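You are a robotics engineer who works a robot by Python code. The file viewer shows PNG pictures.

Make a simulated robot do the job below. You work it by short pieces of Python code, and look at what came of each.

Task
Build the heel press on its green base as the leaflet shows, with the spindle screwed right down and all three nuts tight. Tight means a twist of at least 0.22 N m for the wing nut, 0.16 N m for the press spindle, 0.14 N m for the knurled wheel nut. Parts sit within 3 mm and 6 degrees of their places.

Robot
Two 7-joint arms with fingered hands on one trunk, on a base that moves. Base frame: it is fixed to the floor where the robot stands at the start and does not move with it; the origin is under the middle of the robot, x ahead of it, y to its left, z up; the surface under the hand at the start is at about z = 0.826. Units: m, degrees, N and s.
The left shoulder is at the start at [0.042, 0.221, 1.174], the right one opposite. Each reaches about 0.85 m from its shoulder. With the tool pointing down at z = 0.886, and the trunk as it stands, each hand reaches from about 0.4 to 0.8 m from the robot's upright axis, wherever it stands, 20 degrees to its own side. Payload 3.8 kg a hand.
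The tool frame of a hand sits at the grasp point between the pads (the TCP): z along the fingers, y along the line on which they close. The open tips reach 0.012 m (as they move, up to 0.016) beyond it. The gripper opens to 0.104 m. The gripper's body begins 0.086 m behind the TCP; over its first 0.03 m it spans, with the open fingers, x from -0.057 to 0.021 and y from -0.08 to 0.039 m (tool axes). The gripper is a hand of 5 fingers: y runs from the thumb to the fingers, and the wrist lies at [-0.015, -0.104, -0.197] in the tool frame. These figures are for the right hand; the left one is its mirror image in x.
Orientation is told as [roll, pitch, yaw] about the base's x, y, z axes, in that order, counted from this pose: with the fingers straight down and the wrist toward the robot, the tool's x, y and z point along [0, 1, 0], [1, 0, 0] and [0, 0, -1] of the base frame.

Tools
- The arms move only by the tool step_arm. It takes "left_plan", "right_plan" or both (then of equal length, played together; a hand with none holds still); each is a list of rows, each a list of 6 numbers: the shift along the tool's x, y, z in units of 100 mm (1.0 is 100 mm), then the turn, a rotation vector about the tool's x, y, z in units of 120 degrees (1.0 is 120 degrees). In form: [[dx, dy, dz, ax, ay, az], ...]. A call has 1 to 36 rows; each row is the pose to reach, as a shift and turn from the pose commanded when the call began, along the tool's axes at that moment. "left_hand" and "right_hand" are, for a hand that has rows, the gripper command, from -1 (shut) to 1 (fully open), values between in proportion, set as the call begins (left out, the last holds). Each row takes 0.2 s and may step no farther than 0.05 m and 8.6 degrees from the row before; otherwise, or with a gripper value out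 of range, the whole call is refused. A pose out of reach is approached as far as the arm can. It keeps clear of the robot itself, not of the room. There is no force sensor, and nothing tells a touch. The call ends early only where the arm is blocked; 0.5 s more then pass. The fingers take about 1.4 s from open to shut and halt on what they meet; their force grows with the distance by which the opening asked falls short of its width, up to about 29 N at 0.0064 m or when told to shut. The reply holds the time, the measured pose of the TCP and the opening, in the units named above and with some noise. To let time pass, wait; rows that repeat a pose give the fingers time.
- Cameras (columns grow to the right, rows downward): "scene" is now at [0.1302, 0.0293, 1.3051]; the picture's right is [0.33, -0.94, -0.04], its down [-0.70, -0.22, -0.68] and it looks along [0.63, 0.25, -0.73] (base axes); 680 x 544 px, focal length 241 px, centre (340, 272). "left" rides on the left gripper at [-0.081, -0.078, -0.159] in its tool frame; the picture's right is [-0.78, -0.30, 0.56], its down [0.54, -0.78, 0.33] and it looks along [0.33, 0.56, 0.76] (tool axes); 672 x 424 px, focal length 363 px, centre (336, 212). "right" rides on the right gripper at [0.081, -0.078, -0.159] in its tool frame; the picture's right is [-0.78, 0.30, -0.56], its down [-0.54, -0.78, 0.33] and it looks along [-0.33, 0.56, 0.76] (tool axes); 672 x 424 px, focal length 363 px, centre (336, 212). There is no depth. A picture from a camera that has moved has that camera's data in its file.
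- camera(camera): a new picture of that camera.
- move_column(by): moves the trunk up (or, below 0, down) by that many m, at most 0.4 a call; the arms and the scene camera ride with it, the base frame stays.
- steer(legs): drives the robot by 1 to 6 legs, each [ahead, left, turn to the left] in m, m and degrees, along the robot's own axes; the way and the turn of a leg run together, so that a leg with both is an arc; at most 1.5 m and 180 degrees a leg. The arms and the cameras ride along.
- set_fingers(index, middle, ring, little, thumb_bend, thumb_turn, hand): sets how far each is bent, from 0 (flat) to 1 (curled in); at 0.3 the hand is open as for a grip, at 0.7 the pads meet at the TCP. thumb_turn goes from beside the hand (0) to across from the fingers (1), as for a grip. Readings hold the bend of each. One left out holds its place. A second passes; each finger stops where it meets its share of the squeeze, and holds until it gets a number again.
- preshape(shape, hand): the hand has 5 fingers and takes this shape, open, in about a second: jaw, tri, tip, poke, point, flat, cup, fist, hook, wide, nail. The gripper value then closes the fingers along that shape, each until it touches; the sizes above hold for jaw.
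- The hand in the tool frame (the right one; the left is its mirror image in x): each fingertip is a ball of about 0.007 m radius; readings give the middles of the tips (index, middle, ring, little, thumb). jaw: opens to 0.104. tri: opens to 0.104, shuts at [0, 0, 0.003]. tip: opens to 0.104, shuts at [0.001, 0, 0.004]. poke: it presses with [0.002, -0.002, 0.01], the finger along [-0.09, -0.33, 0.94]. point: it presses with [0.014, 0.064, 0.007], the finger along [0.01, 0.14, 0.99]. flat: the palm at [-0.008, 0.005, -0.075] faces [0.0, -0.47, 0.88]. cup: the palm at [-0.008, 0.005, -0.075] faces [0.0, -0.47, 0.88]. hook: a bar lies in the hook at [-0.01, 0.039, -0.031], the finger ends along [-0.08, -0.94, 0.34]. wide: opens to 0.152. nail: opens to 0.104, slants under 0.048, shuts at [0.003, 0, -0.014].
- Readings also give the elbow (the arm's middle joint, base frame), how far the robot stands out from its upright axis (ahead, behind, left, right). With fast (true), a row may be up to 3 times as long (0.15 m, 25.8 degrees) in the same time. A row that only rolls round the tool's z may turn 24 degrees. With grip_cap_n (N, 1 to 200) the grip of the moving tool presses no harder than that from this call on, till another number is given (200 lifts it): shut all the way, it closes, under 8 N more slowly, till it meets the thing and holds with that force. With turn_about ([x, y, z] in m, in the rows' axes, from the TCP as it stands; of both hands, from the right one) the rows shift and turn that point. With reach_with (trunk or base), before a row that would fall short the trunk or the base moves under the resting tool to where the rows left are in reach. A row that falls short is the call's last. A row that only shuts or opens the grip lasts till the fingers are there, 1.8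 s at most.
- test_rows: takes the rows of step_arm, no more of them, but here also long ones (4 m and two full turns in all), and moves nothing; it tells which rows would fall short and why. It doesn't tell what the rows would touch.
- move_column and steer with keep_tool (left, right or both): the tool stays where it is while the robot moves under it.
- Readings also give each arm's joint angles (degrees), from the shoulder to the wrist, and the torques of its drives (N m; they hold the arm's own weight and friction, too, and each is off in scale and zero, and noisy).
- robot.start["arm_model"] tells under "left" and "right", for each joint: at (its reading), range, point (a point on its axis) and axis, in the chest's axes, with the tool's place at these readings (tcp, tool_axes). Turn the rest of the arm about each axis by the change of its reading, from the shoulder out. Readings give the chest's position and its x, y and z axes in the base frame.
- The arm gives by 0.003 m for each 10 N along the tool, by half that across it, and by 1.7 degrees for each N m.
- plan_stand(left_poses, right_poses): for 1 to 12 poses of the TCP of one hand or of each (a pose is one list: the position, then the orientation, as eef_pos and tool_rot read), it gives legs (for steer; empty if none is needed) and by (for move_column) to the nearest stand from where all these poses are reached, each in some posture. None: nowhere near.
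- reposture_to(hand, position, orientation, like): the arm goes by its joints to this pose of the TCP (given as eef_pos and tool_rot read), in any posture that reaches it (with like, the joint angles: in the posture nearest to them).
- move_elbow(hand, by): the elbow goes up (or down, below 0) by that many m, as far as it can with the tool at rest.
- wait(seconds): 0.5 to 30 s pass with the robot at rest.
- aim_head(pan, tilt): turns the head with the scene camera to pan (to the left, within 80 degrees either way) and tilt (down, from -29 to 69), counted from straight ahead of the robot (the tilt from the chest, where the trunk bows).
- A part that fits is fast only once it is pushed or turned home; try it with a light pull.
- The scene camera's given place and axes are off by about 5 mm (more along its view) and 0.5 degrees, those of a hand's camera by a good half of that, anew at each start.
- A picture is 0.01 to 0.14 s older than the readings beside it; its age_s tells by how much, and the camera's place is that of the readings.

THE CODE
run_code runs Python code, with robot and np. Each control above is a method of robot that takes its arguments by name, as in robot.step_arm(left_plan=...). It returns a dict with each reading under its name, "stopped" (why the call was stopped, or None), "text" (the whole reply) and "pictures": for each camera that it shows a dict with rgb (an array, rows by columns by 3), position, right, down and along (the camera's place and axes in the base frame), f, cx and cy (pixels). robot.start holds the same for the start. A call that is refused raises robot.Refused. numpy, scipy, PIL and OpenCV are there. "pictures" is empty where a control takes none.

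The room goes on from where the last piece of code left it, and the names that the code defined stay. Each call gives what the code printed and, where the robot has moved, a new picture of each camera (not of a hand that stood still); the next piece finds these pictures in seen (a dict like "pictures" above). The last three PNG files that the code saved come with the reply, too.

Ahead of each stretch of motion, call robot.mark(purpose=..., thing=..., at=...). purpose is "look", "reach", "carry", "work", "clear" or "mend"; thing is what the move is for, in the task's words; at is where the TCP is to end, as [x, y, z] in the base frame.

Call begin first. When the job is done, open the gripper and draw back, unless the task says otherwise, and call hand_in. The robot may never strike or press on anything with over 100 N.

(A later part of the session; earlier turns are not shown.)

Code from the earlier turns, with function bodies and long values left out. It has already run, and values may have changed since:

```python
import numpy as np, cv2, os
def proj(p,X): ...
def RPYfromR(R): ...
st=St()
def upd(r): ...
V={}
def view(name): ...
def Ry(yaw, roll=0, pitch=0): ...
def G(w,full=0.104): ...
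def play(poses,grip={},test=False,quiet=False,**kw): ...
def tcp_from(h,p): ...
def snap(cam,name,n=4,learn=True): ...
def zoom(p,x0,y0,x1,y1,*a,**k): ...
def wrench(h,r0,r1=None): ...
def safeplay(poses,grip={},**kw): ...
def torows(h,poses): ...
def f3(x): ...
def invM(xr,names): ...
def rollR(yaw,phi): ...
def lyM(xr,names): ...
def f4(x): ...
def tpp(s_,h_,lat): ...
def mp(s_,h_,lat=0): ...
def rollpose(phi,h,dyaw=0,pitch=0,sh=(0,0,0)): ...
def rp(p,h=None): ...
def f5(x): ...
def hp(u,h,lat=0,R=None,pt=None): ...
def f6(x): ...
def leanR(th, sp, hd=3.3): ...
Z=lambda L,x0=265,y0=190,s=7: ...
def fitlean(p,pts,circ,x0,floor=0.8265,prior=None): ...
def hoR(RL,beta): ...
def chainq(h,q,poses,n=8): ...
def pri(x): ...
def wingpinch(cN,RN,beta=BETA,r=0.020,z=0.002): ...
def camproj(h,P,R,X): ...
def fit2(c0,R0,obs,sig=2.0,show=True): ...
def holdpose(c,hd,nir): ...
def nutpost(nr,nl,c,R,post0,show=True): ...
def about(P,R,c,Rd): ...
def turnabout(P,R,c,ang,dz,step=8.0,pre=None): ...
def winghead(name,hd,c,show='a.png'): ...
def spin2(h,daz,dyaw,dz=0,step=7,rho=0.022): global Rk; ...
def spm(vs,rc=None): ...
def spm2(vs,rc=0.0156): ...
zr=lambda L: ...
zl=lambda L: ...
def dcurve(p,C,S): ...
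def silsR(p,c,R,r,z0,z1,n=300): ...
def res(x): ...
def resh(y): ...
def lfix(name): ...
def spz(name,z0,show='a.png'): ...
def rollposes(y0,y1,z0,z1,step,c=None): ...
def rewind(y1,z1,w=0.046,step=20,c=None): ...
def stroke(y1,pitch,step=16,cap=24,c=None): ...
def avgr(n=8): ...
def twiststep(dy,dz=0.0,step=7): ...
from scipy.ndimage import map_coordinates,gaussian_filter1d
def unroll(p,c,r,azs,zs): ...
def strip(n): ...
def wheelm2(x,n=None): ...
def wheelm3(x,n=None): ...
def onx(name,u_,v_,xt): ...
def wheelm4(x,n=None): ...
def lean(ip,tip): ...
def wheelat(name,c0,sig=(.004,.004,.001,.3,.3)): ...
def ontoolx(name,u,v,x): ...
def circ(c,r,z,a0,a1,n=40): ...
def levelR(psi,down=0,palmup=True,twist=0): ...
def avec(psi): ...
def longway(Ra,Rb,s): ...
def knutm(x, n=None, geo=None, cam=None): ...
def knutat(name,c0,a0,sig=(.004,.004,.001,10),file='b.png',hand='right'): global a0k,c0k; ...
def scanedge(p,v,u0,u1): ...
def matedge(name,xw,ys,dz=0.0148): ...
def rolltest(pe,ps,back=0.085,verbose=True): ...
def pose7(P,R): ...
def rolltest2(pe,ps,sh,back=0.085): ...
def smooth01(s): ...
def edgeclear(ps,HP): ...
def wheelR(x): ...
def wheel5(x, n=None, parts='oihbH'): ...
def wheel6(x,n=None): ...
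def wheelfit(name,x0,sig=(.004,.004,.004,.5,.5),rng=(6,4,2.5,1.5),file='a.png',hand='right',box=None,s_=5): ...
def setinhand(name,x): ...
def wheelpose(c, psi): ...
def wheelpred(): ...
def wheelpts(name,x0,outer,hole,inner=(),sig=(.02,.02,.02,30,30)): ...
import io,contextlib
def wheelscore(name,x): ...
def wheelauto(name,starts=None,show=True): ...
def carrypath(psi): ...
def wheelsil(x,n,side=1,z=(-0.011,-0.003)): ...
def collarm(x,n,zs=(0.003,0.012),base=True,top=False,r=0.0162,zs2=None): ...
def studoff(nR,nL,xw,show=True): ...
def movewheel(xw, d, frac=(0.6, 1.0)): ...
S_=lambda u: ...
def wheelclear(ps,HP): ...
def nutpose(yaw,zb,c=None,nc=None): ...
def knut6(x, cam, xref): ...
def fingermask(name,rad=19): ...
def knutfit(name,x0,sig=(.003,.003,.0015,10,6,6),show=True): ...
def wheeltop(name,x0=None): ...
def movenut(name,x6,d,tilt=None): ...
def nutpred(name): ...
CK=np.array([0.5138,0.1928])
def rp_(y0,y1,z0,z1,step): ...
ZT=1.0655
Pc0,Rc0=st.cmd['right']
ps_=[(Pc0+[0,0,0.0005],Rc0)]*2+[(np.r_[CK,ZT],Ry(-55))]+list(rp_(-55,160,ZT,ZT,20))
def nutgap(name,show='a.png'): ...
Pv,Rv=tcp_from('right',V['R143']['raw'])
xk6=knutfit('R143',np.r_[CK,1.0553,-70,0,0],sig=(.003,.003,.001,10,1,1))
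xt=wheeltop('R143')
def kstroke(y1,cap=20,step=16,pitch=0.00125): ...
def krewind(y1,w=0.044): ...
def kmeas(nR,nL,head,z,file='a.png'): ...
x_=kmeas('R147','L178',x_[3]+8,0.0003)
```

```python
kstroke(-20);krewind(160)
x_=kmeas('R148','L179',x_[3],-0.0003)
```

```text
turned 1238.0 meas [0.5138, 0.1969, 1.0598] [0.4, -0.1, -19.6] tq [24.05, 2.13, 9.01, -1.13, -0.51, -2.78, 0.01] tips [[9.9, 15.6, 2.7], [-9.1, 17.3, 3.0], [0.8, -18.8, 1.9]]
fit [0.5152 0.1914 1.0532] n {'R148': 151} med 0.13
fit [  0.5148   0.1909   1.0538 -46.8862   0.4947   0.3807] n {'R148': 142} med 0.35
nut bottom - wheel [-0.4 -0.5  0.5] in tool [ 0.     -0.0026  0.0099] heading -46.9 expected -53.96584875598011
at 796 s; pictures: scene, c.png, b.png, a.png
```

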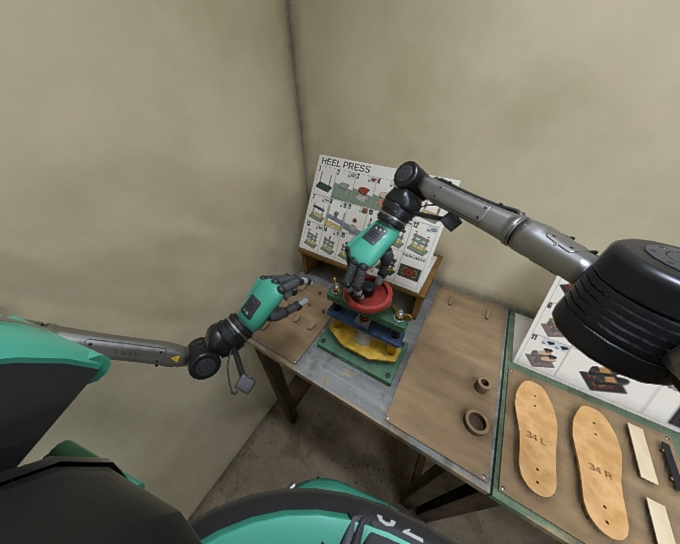

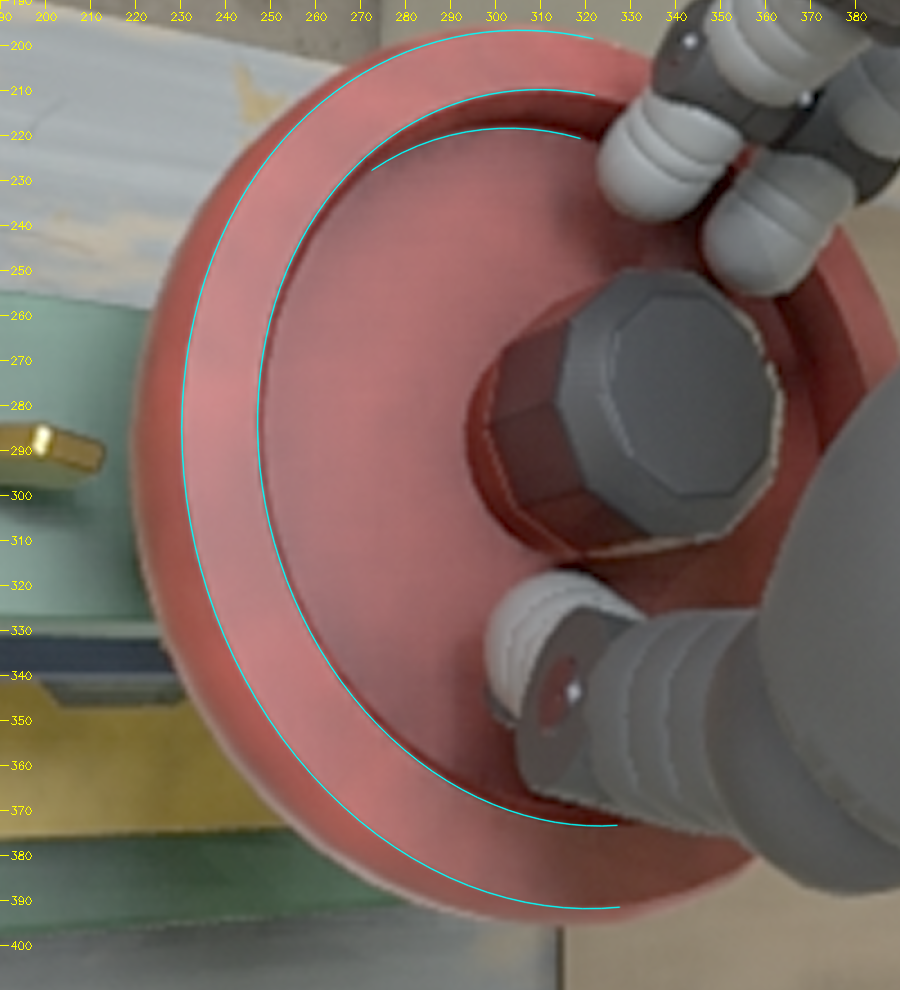

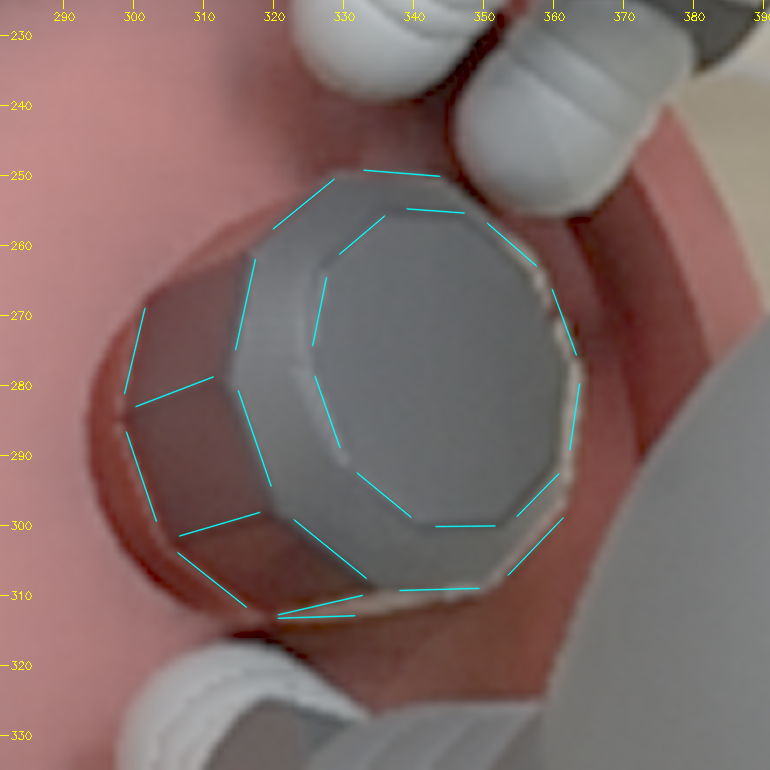

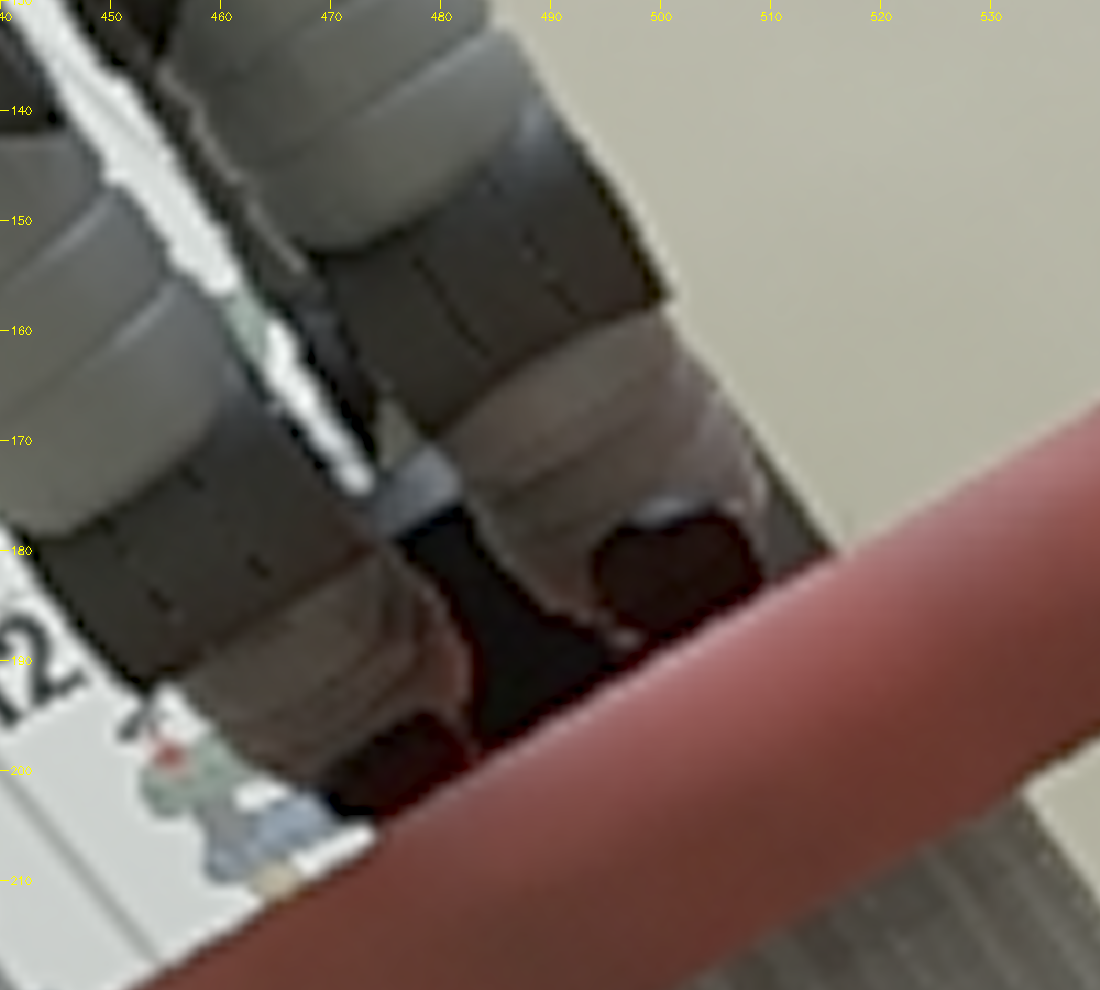

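```python
def rimline(p):
    g=p['rgb'].astype(float);red=g[...,0]-g[...,1];pts=[]
    for u in list(range(444,462,2))+list(range(522,552,2)):
        v0=int(210-(u-466)*0.575);col=gaussian_filter1d(red[v0-9:v0+10,u],0.7);d=np.gradient(col);k=np.argmax(d[1:-1])+1
        off=0.5*(d[k-1]-d[k+1])/(d[k-1]-2*d[k]+d[k+1]);pts.append((u,v0-9+k+off))
    pts=np.array(pts);return np.polyfit(pts[:,0],pts[:,1],1)
def chamf(name,us=(485,488,491)):
    p=view(name);co=rimline(p);g=p['rgb'].astype(float).mean(2);o=[]
    up=np.array([-np.sin(np.radians(34)),-np.cos(np.radians(34))]);ts=np.arange(8,30,0.1)
    for u in us:
        b=np.array([u,np.polyval(co,u)]);q=b+ts[:,None]*up
        l=map_coordinates(g,[q[:,1],q[:,0]],order=1);d=gaussian_filter1d(np.gradient(l),4);k=np.argmax(d);o.append((round(ts[k],1),round(d[k],1)))
    return o
for nme,tn in (('L174',210),('L175',426),('L176',642),('L177',850),('L178',1058),('L179',1238)): print(nme,tn,chamf(nme,(484,486,488,490)))
```

```text
L174 210 [(np.float64(9.8), np.float64(1.0)), (np.float64(11.7), np.float64(1.6)), (np.float64(28.2), np.float64(2.5)), (np.float64(28.2), np.float64(2.9))]
L175 426 [(np.float64(15.3), np.float64(0.6)), (np.float64(8.2), np.float64(1.5)), (np.float64(10.4), np.float64(0.9)), (np.float64(27.4), np.float64(1.7))]
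L176 642 [(np.float64(11.4), np.float64(0.6)), (np.float64(9.5), np.float64(1.3)), (np.float64(11.6), np.float64(1.0)), (np.float64(26.2), np.float64(2.8))]
L177 850 [(np.float64(15.2), np.float64(0.6)), (np.float64(12.0), np.float64(0.8)), (np.float64(20.2), np.float64(0.7)), (np.float64(25.0), np.float64(2.4))]
L178 1058 [(np.float64(14.4), np.float64(0.6)), (np.float64(16.4), np.float64(0.6)), (np.float64(15.0), np.float64(0.5)), (np.float64(24.3), np.float64(2.5))]
L179 1238 [(np.float64(12.3), np.float64(0.7)), (np.float64(20.6), np.float64(0.4)), (np.float64(28.3), np.float64(5.2)), (np.float64(23.2), np.float64(2.2))]
at 796 s; pictures: none, as the robot has not moved
```

```python
kstroke(-20);krewind(160)
x_=kmeas('R149','L180',x_[3],-0.0005);print(chamf('L180',(489,490,491)))
```

```text
turned 1418.0 meas [0.5139, 0.1946, 1.0602] [0.2, -0.1, -20.2] tq [22.79, 1.69, 9.24, -1.19, -0.3, -2.33, 0.06] tips [[9.8, 15.0, 3.2], [-9.5, 16.9, 3.6], [1.6, -19.6, 2.9]]
fit [0.5157 0.1942 1.0526] n {'R149': 152} med 0.13
fit [  0.5151   0.194    1.0521 -42.7415   0.3984   0.2983] n {'R149': 156} med 0.37
nut bottom - wheel [-0.6 -0.2 -0.5] in tool [-0.0008 -0.0013  0.0094] heading -42.7 expected -46.886168303342544
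[(np.float64(27.9), np.float64(6.6)), (np.float64(22.3), np.float64(2.9)), (np.float64(22.2), np.float64(3.0))]
at 805 s; pictures: scene, c.png, b.png, a.png
```

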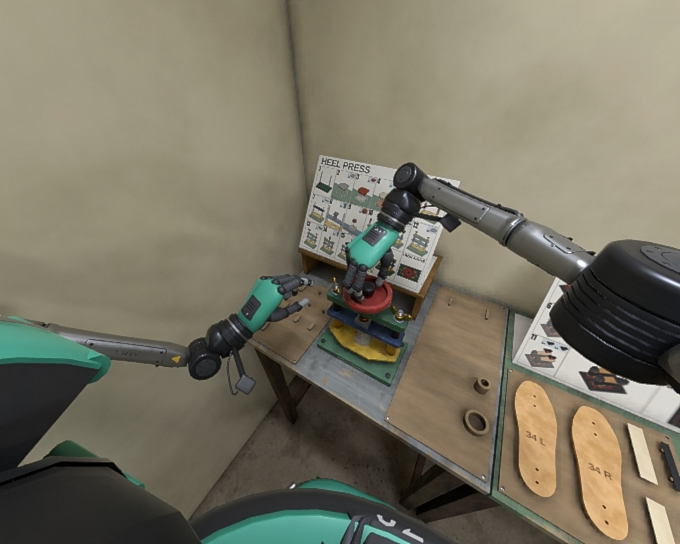

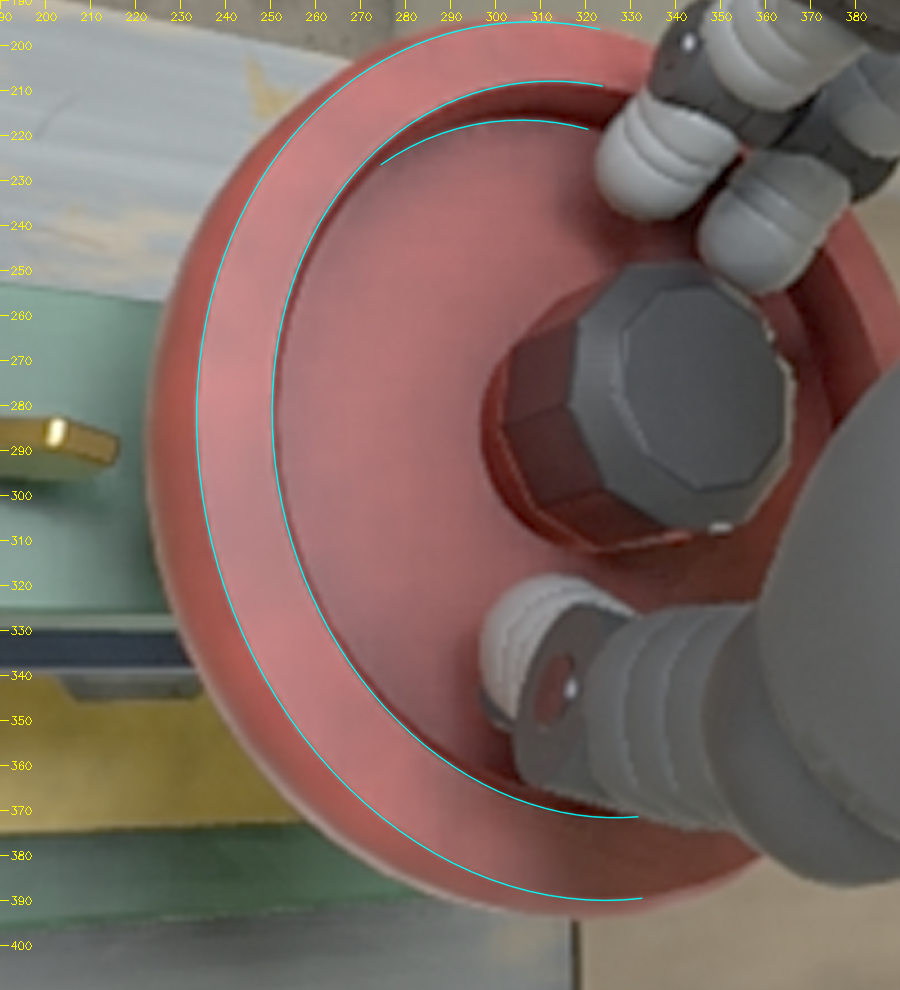

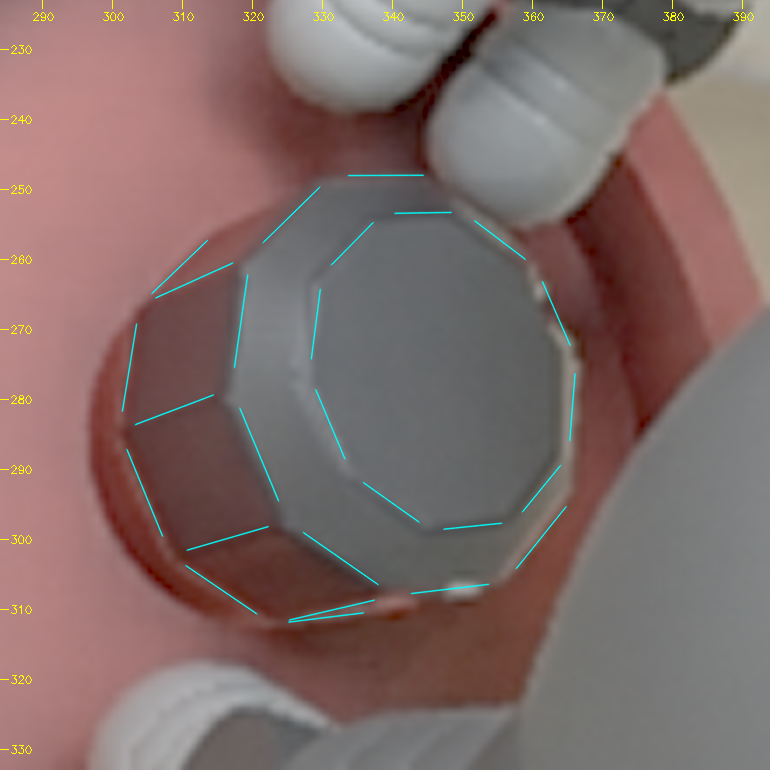

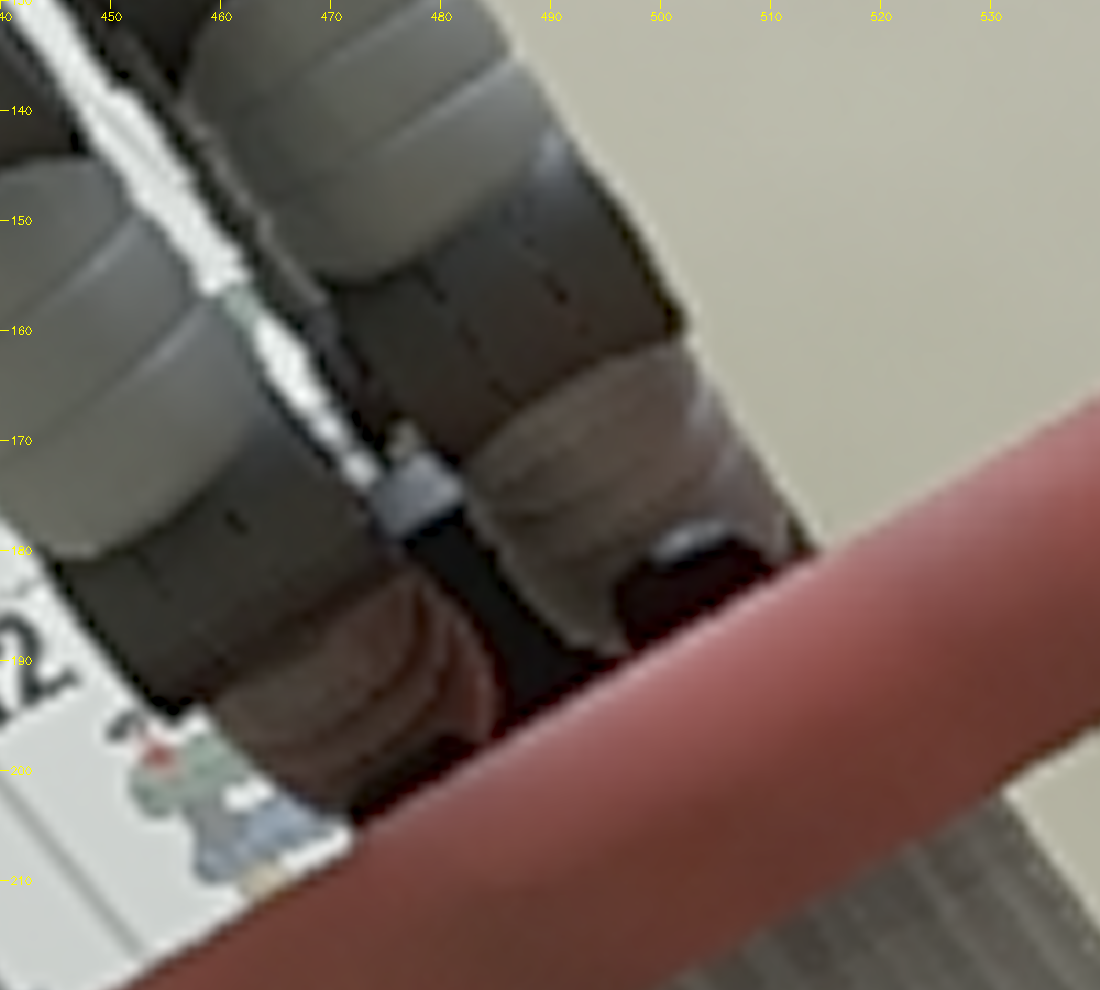

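```python
st.head=x_[3];st.vn=150
def khead(exp):
    nme='R%d'%st.vn;st.vn+=1
    snap('right',nme,2,learn=False);p=view(nme);Pv,Rv=tcp_from('right',V[nme]['raw'])
    with contextlib.redirect_stdout(io.StringIO()):
        xt=wheeltop(nme);best=[]
        for dh in (-12,0,12):
            x=knutfit(nme,np.r_[xt[:2]+[-0.0003,-0.0002],xt[2]-0.0012,exp+dh,0,0],sig=(.001,.001,.001,10,.3,.3),show=False)
            g=p['rgb'].astype(float).mean(2);sc=[]
            for c in knut6(x,np.array(p['position']),x):
                uv=proj(p,c);t_=uv[-1]-uv[0];t_/=np.linalg.norm(t_);nn=np.array([-t_[1],t_[0]])
                sc.append(min(12,abs(np.mean(map_coordinates(g,(uv+nn*1.2)[:,::-1].T,order=1)-map_coordinates(g,(uv-nn*1.2)[:,::-1].T,order=1)))))
            best.append((np.mean(sc),x))
        x=max(best,key=lambda b:b[0])[1]
        u,v=proj(p,x[None,:3]+[0,0,.012])[0];zoom(p,u-55,v-55,u+55,min(v+55,424),7,'b.png',gamma=0.45,marks=knut6(x,np.array(p['position']),x))
    lag=(x[3]-exp+18)%36-18
    print('  nut heading %.1f lag %.1f  in tool'%(x[3],lag),np.round(Rv.T@(x[:3]-Pv)*1000,1));return exp+lag
def kpart(dy,close=False,cap=24,step=12,look=True):
    P,R=st.cmd['right'];y0=RPYfromR(R)[2];y1=y0-dy
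    ps=([(P,R)]*3 if close else [])+list(rp_(y0,y1,P[2],P[2]-0.0012*dy/360,step))
    if close: safeplay({'right':ps},{'right':-1},quiet=True,grip_cap_n=cap)
    else: safeplay({'right':ps},quiet=True)
    st.turn+=dy
    print('yaw %.0f'%y1,'total',round(st.turn),'meas',st.r['right_tool_rot'],'tq',st.r['right_joint torques'],'tips',np.round(np.array(st.r['right_fingertips'])[[0,1,4]]*1000,1).tolist())
    if look: st.head=khead(st.head-dy)
kpart(50,close=True)
```

```text
yaw 110 total 1468 meas [0.1, -0.3, 110.6] tq [28.14, 1.19, 13.92, -1.57, -0.13, 2.6, 0.29] tips [[9.7, 12.8, 4.0], [-8.7, 18.3, 4.1], [-4.3, -17.6, 2.8]]
  nut heading -77.5 lag 15.2  in tool [-3.2 -1.5  9.4]
at 808 s; pictures: scene, right, c.png, b.png
```

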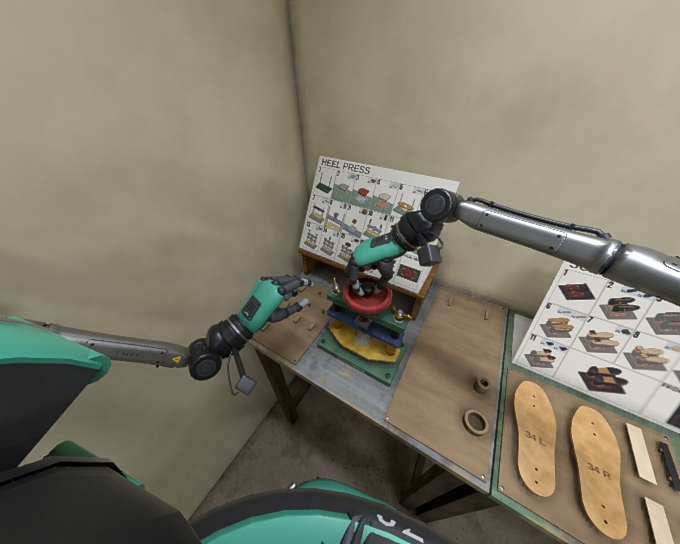

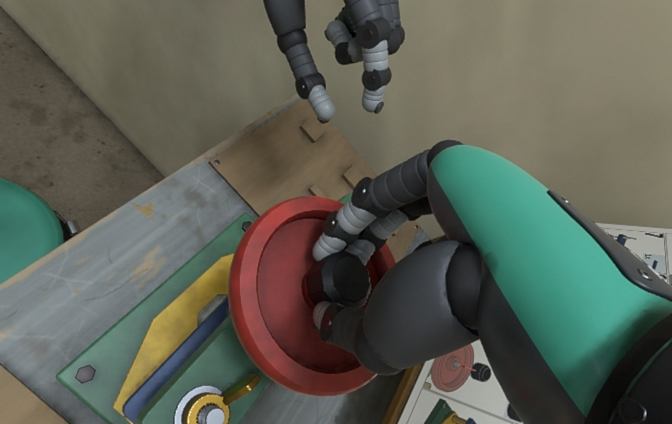

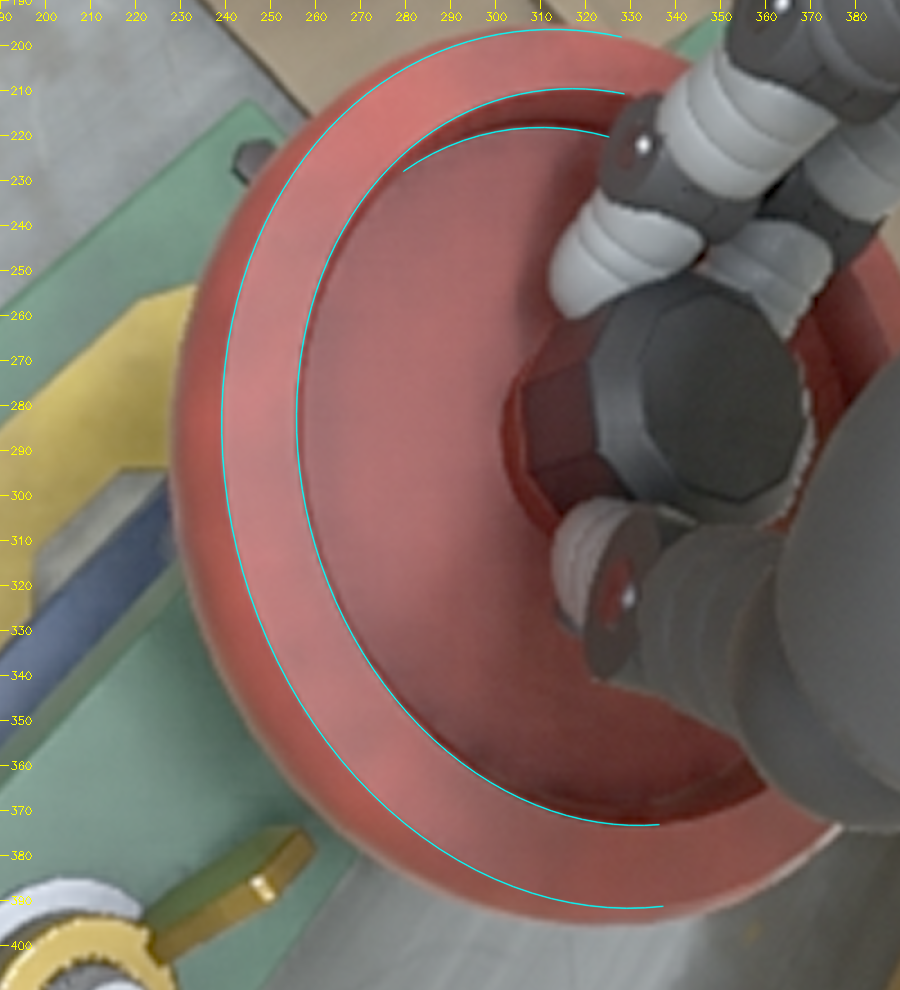

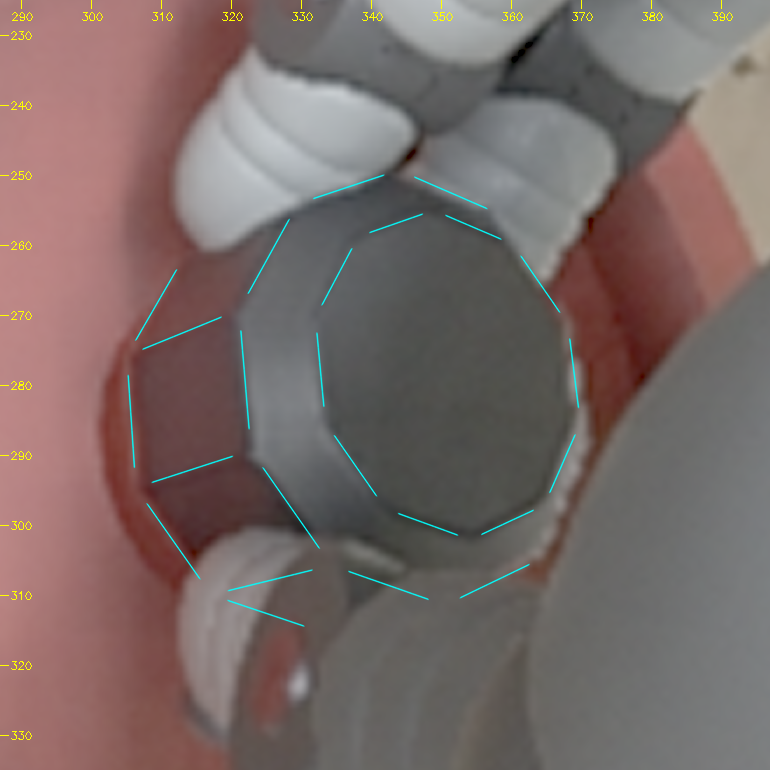

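```python
P,R=st.cmd['right'];y0=RPYfromR(R)[2]
ps=[(P,R)]+list(rp_(y0,y0-15,P[2],P[2],6))
safeplay({'right':ps},{'right':-1},quiet=True,grip_cap_n=200);st.turn+=15
print('meas',st.r['right_tool_rot'],st.r['right_eef_pos'],'tq',st.r['right_joint torques'],'tips',np.round(np.array(st.r['right_fingertips'])[[0,1,4]]*1000,1).tolist())
st.head=khead(st.head-15)
snap('left','L181',4,learn=False);zoom(view('L181'),440,130,540,220,11,'a.png',gamma=0.6)
```

```text
meas [0.2, -0.2, 96.2] [0.5066, 0.1927, 1.0599] tq [29.04, 2.31, 15.77, -4.24, -1.15, 2.59, 0.31] tips [[8.8, 9.4, 2.6], [-12.5, 18.9, 3.8], [-5.4, -19.0, 2.3]]
  nut heading -77.9 lag 14.7  in tool [-6.9 -1.4  9.6]
at 810 s; pictures: scene, right, c.png, b.png, a.png
```

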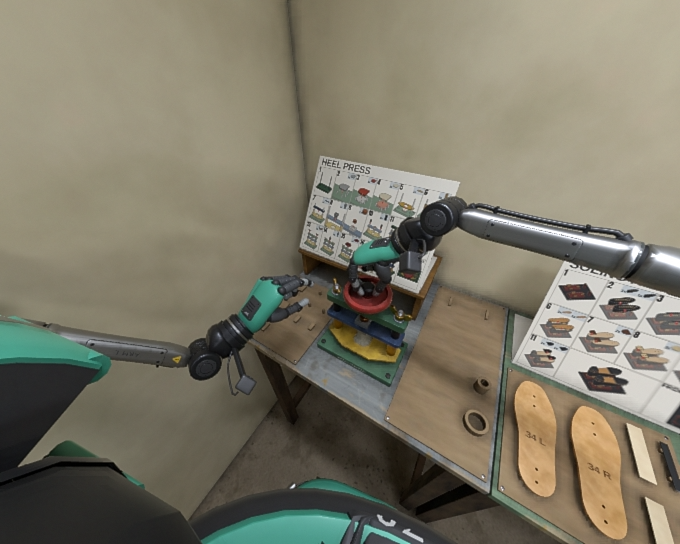

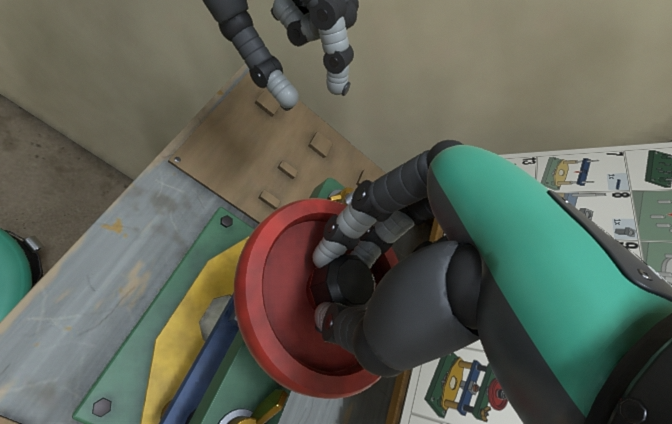

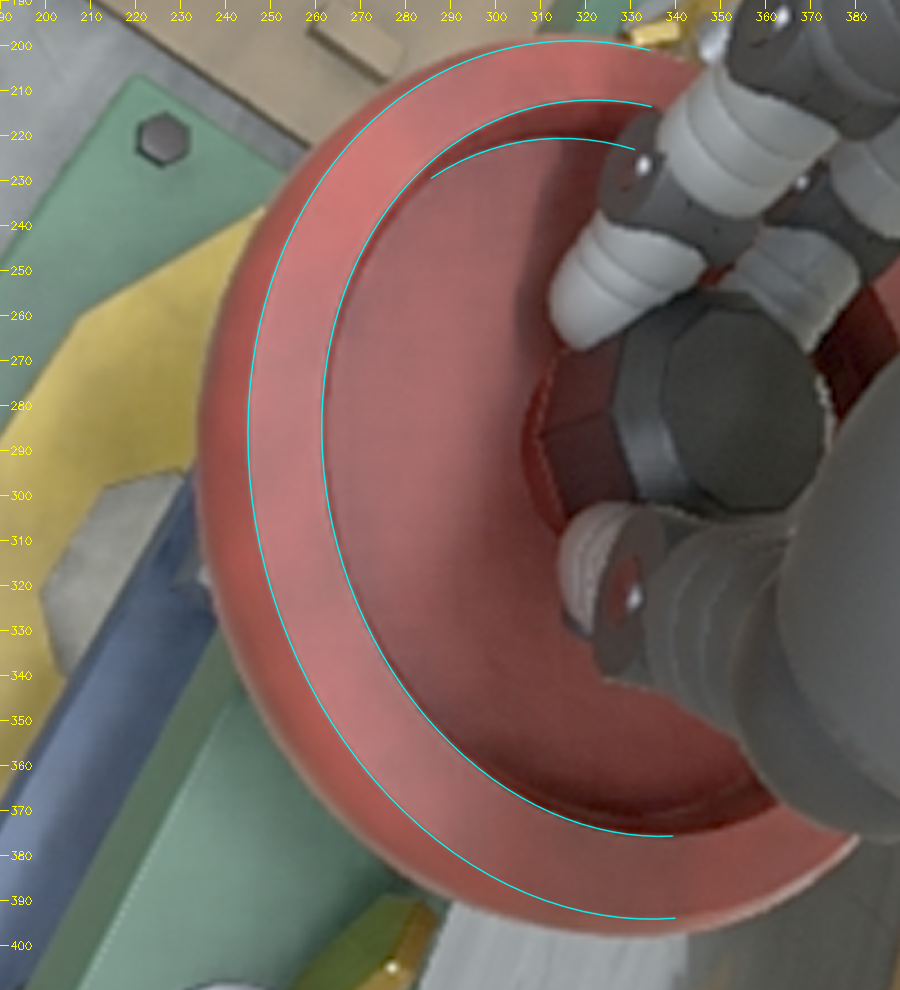

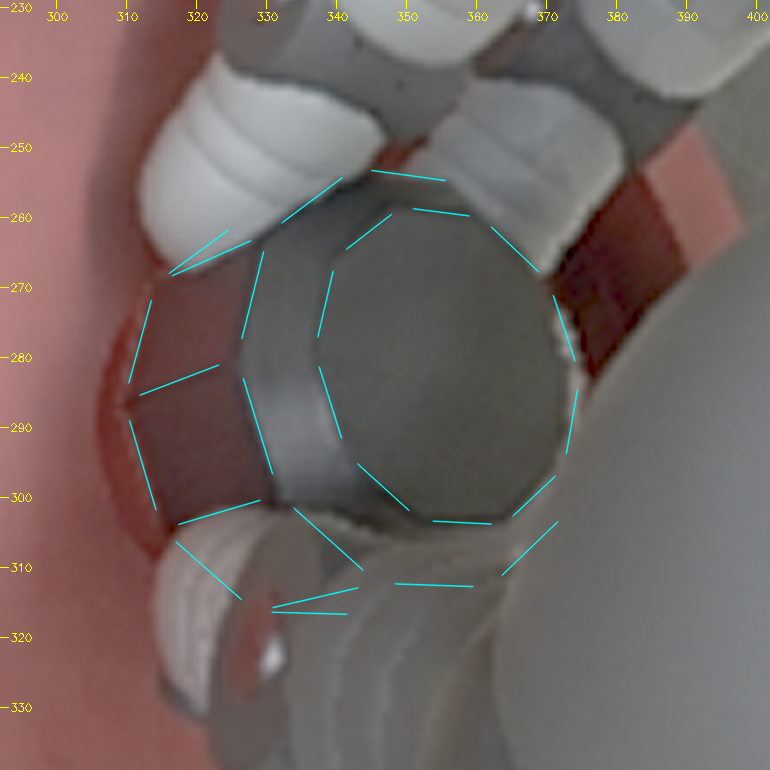

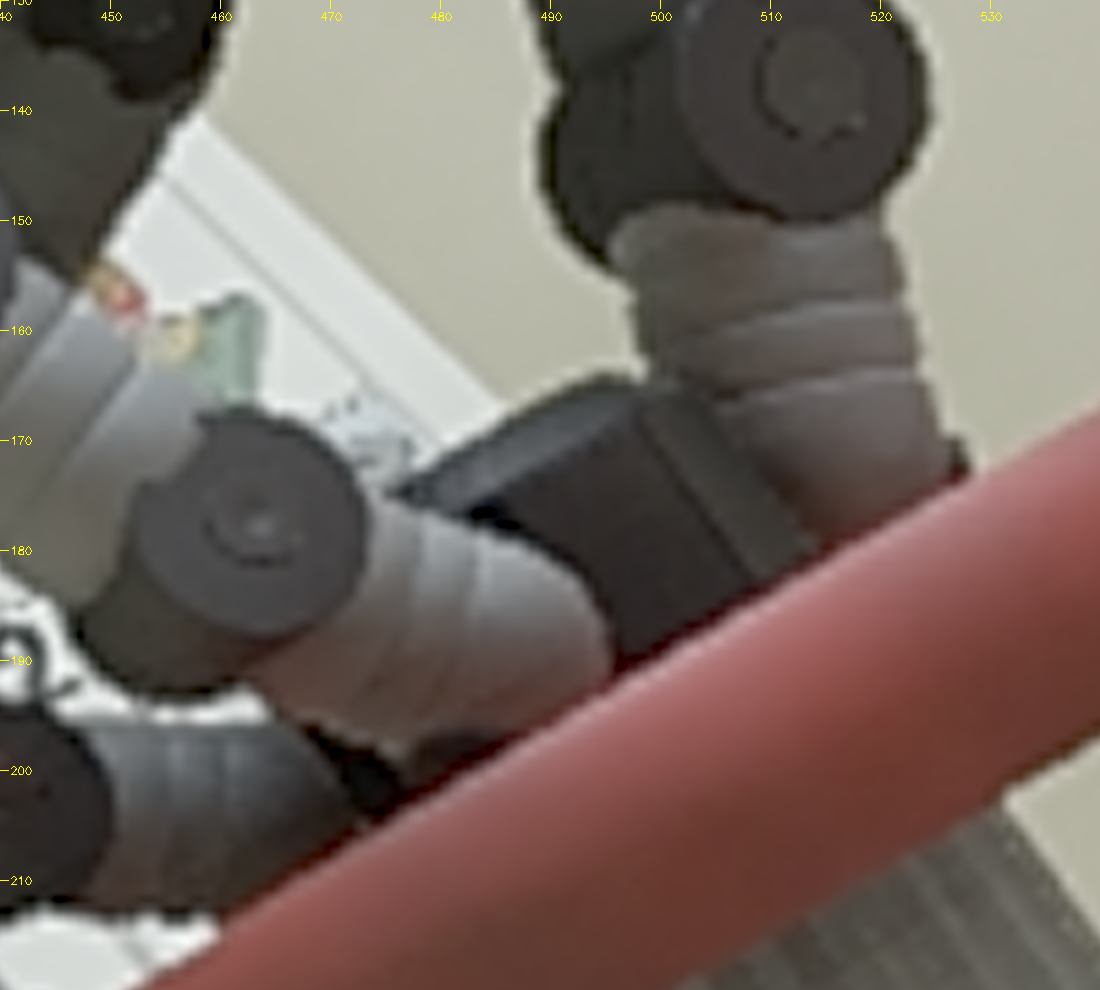

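```python
def avgt(n=3):
    T=[st.r['right_joint torques']]
    for i in range(n):
        upd(robot.wait(seconds=0.5));T.append(st.r['right_joint torques'])
    T=np.array(T);d={k:v for k,v in st.r.items()};d['right_joint torques']=T.mean(0).tolist()
    print('mean',T.mean(0).round(2),'sd',T.std(0).round(2),'P',st.r['right_eef_pos'],st.r['right_tool_rot'],np.round(np.array(st.r['right_fingertips'])[[0,1,4]]*1000,1).tolist());return d
rl=avgt(2)
r=play({'right':[st.cmd['right']]*3},{'right':G(0.042)},quiet=True)
ro=avgt(2)
print('wrench',wrench('right',ro,rl))
st.head=khead(st.head)
```

```text
mean [29.18  2.11 15.59 -3.69 -0.99  2.73  0.3 ] sd [0.12 0.15 0.34 0.59 0.14 0.11 0.02] P [0.5077, 0.1919, 1.0601] [0.3, -0.2, 96.0] [[9.0, 12.1, 2.8], [-15.6, 17.8, 3.4], [-2.8, -18.3, 1.6]]
mean [23.73  0.09 12.1   0.38  0.41  1.1   0.2 ] sd [0.18 0.05 0.05 0.09 0.01 0.01 0.03] P [0.5133, 0.1926, 1.0605] [-0.2, 0.0, 95.1] [[9.4, 27.6, 4.1], [-8.3, 28.0, 3.8], [-0.3, -31.0, 2.5]]
wrench [-8.85 -3.4  -5.74  0.03  0.03  0.43]
  nut heading -77.0 lag 0.9  in tool [ 0.2 -0.8  9.3]
at 813 s; pictures: scene, right, c.png, b.png
```

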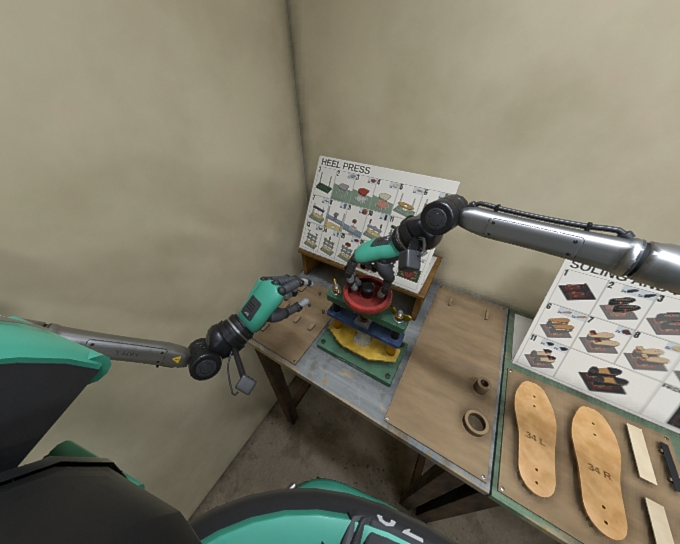

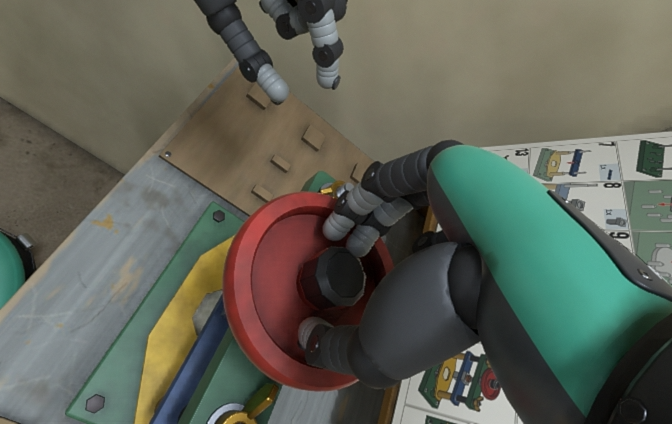

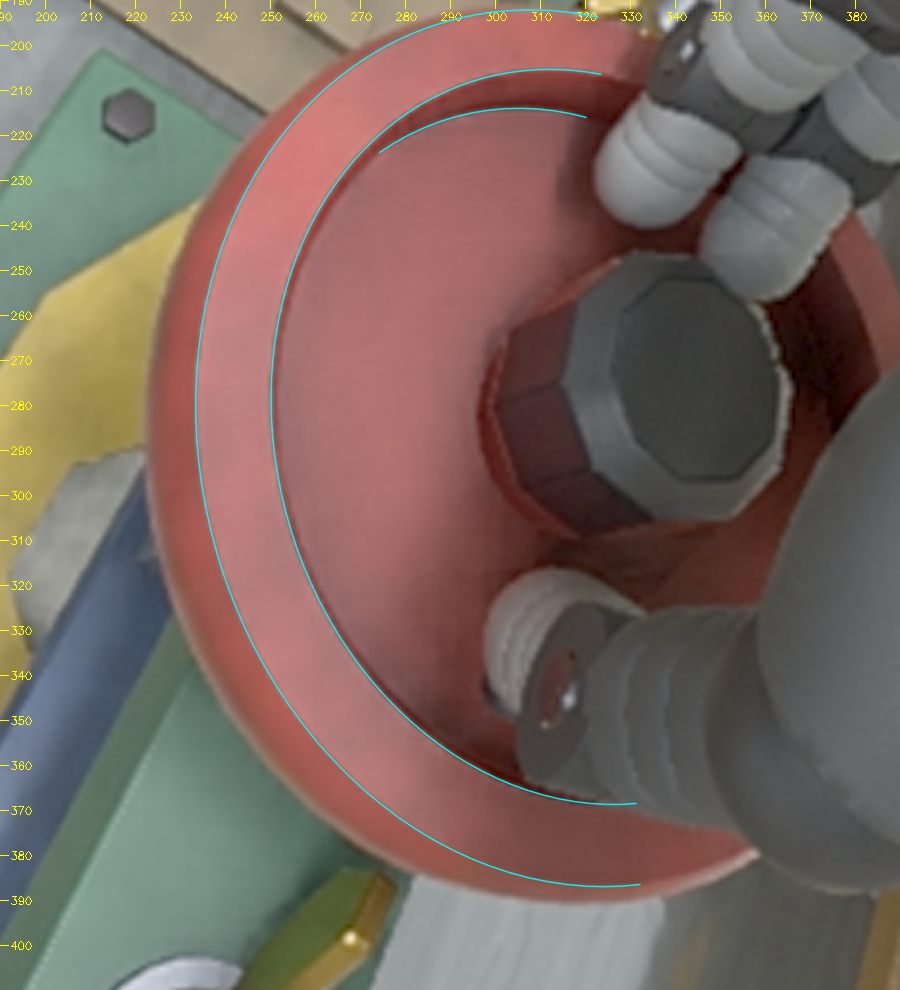

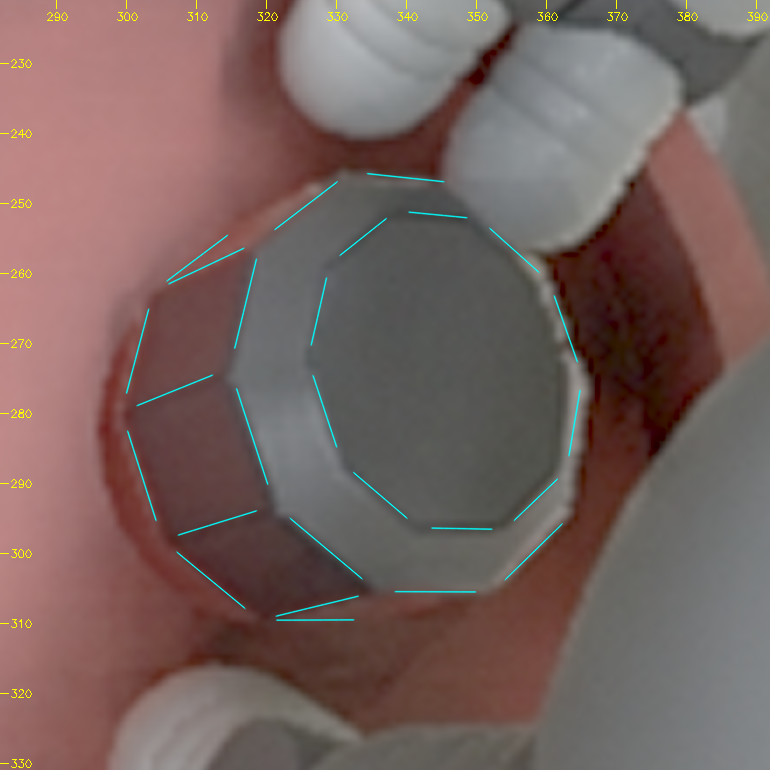

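```python
def twistc(dy,dx=0.0,close=False):
    P,R=st.cmd['right'];y0=RPYfromR(R)[2];n=max(2,int(np.ceil(dy/6)))
    ps=[(P,R)]*(4 if close else 0)
    for k in range(1,n+1):
        Rn=Ry(y0-dy*k/n);st_dx=st.dx+dx*k/n
        ps.append((np.r_[CK,P[2]]+Rn@np.array([st_dx,0,0]),Rn))
    st.dx+=dx
    if close: safeplay({'right':ps},{'right':-1},quiet=True,grip_cap_n=200)
    else: safeplay({'right':ps},quiet=True)
    print('yaw cmd %.1f'%(y0-dy),'meas',st.r['right_tool_rot'],'dP tool',np.round(st.cmd['right'][1].T@(np.array(st.r['right_eef_pos'])-st.cmd['right'][0])*1000,1),'tq',st.r['right_joint torques'],'tips',np.round(np.array(st.r['right_fingertips'])[[0,1,4]]*1000,1).tolist())
    st.head=khead(st.head)
st.dx=0.0
twistc(13,0.002,close=True)
r1_={k:v for k,v in st.r.items()}
print('wrench vs open at 95',wrench('right',ro,r1_))
```

```text
yaw cmd 82.0 meas [0.0, -0.3, 82.0] dP tool [-0.9  0.   1.6] tq [23.36, -1.13, 13.65, 0.31, 0.64, 1.4, 0.25] tips [[9.8, 16.2, 3.3], [-8.6, 18.2, 3.3], [-3.9, -18.1, 1.4]]
  nut heading -77.6 lag -0.6  in tool [-1.2 -0.2 10.3]
wrench vs open at 95 [ 0.77 -1.51 -0.76  0.01 -0.02 -0.02]
at 817 s; pictures: scene, right, c.png, b.png
```

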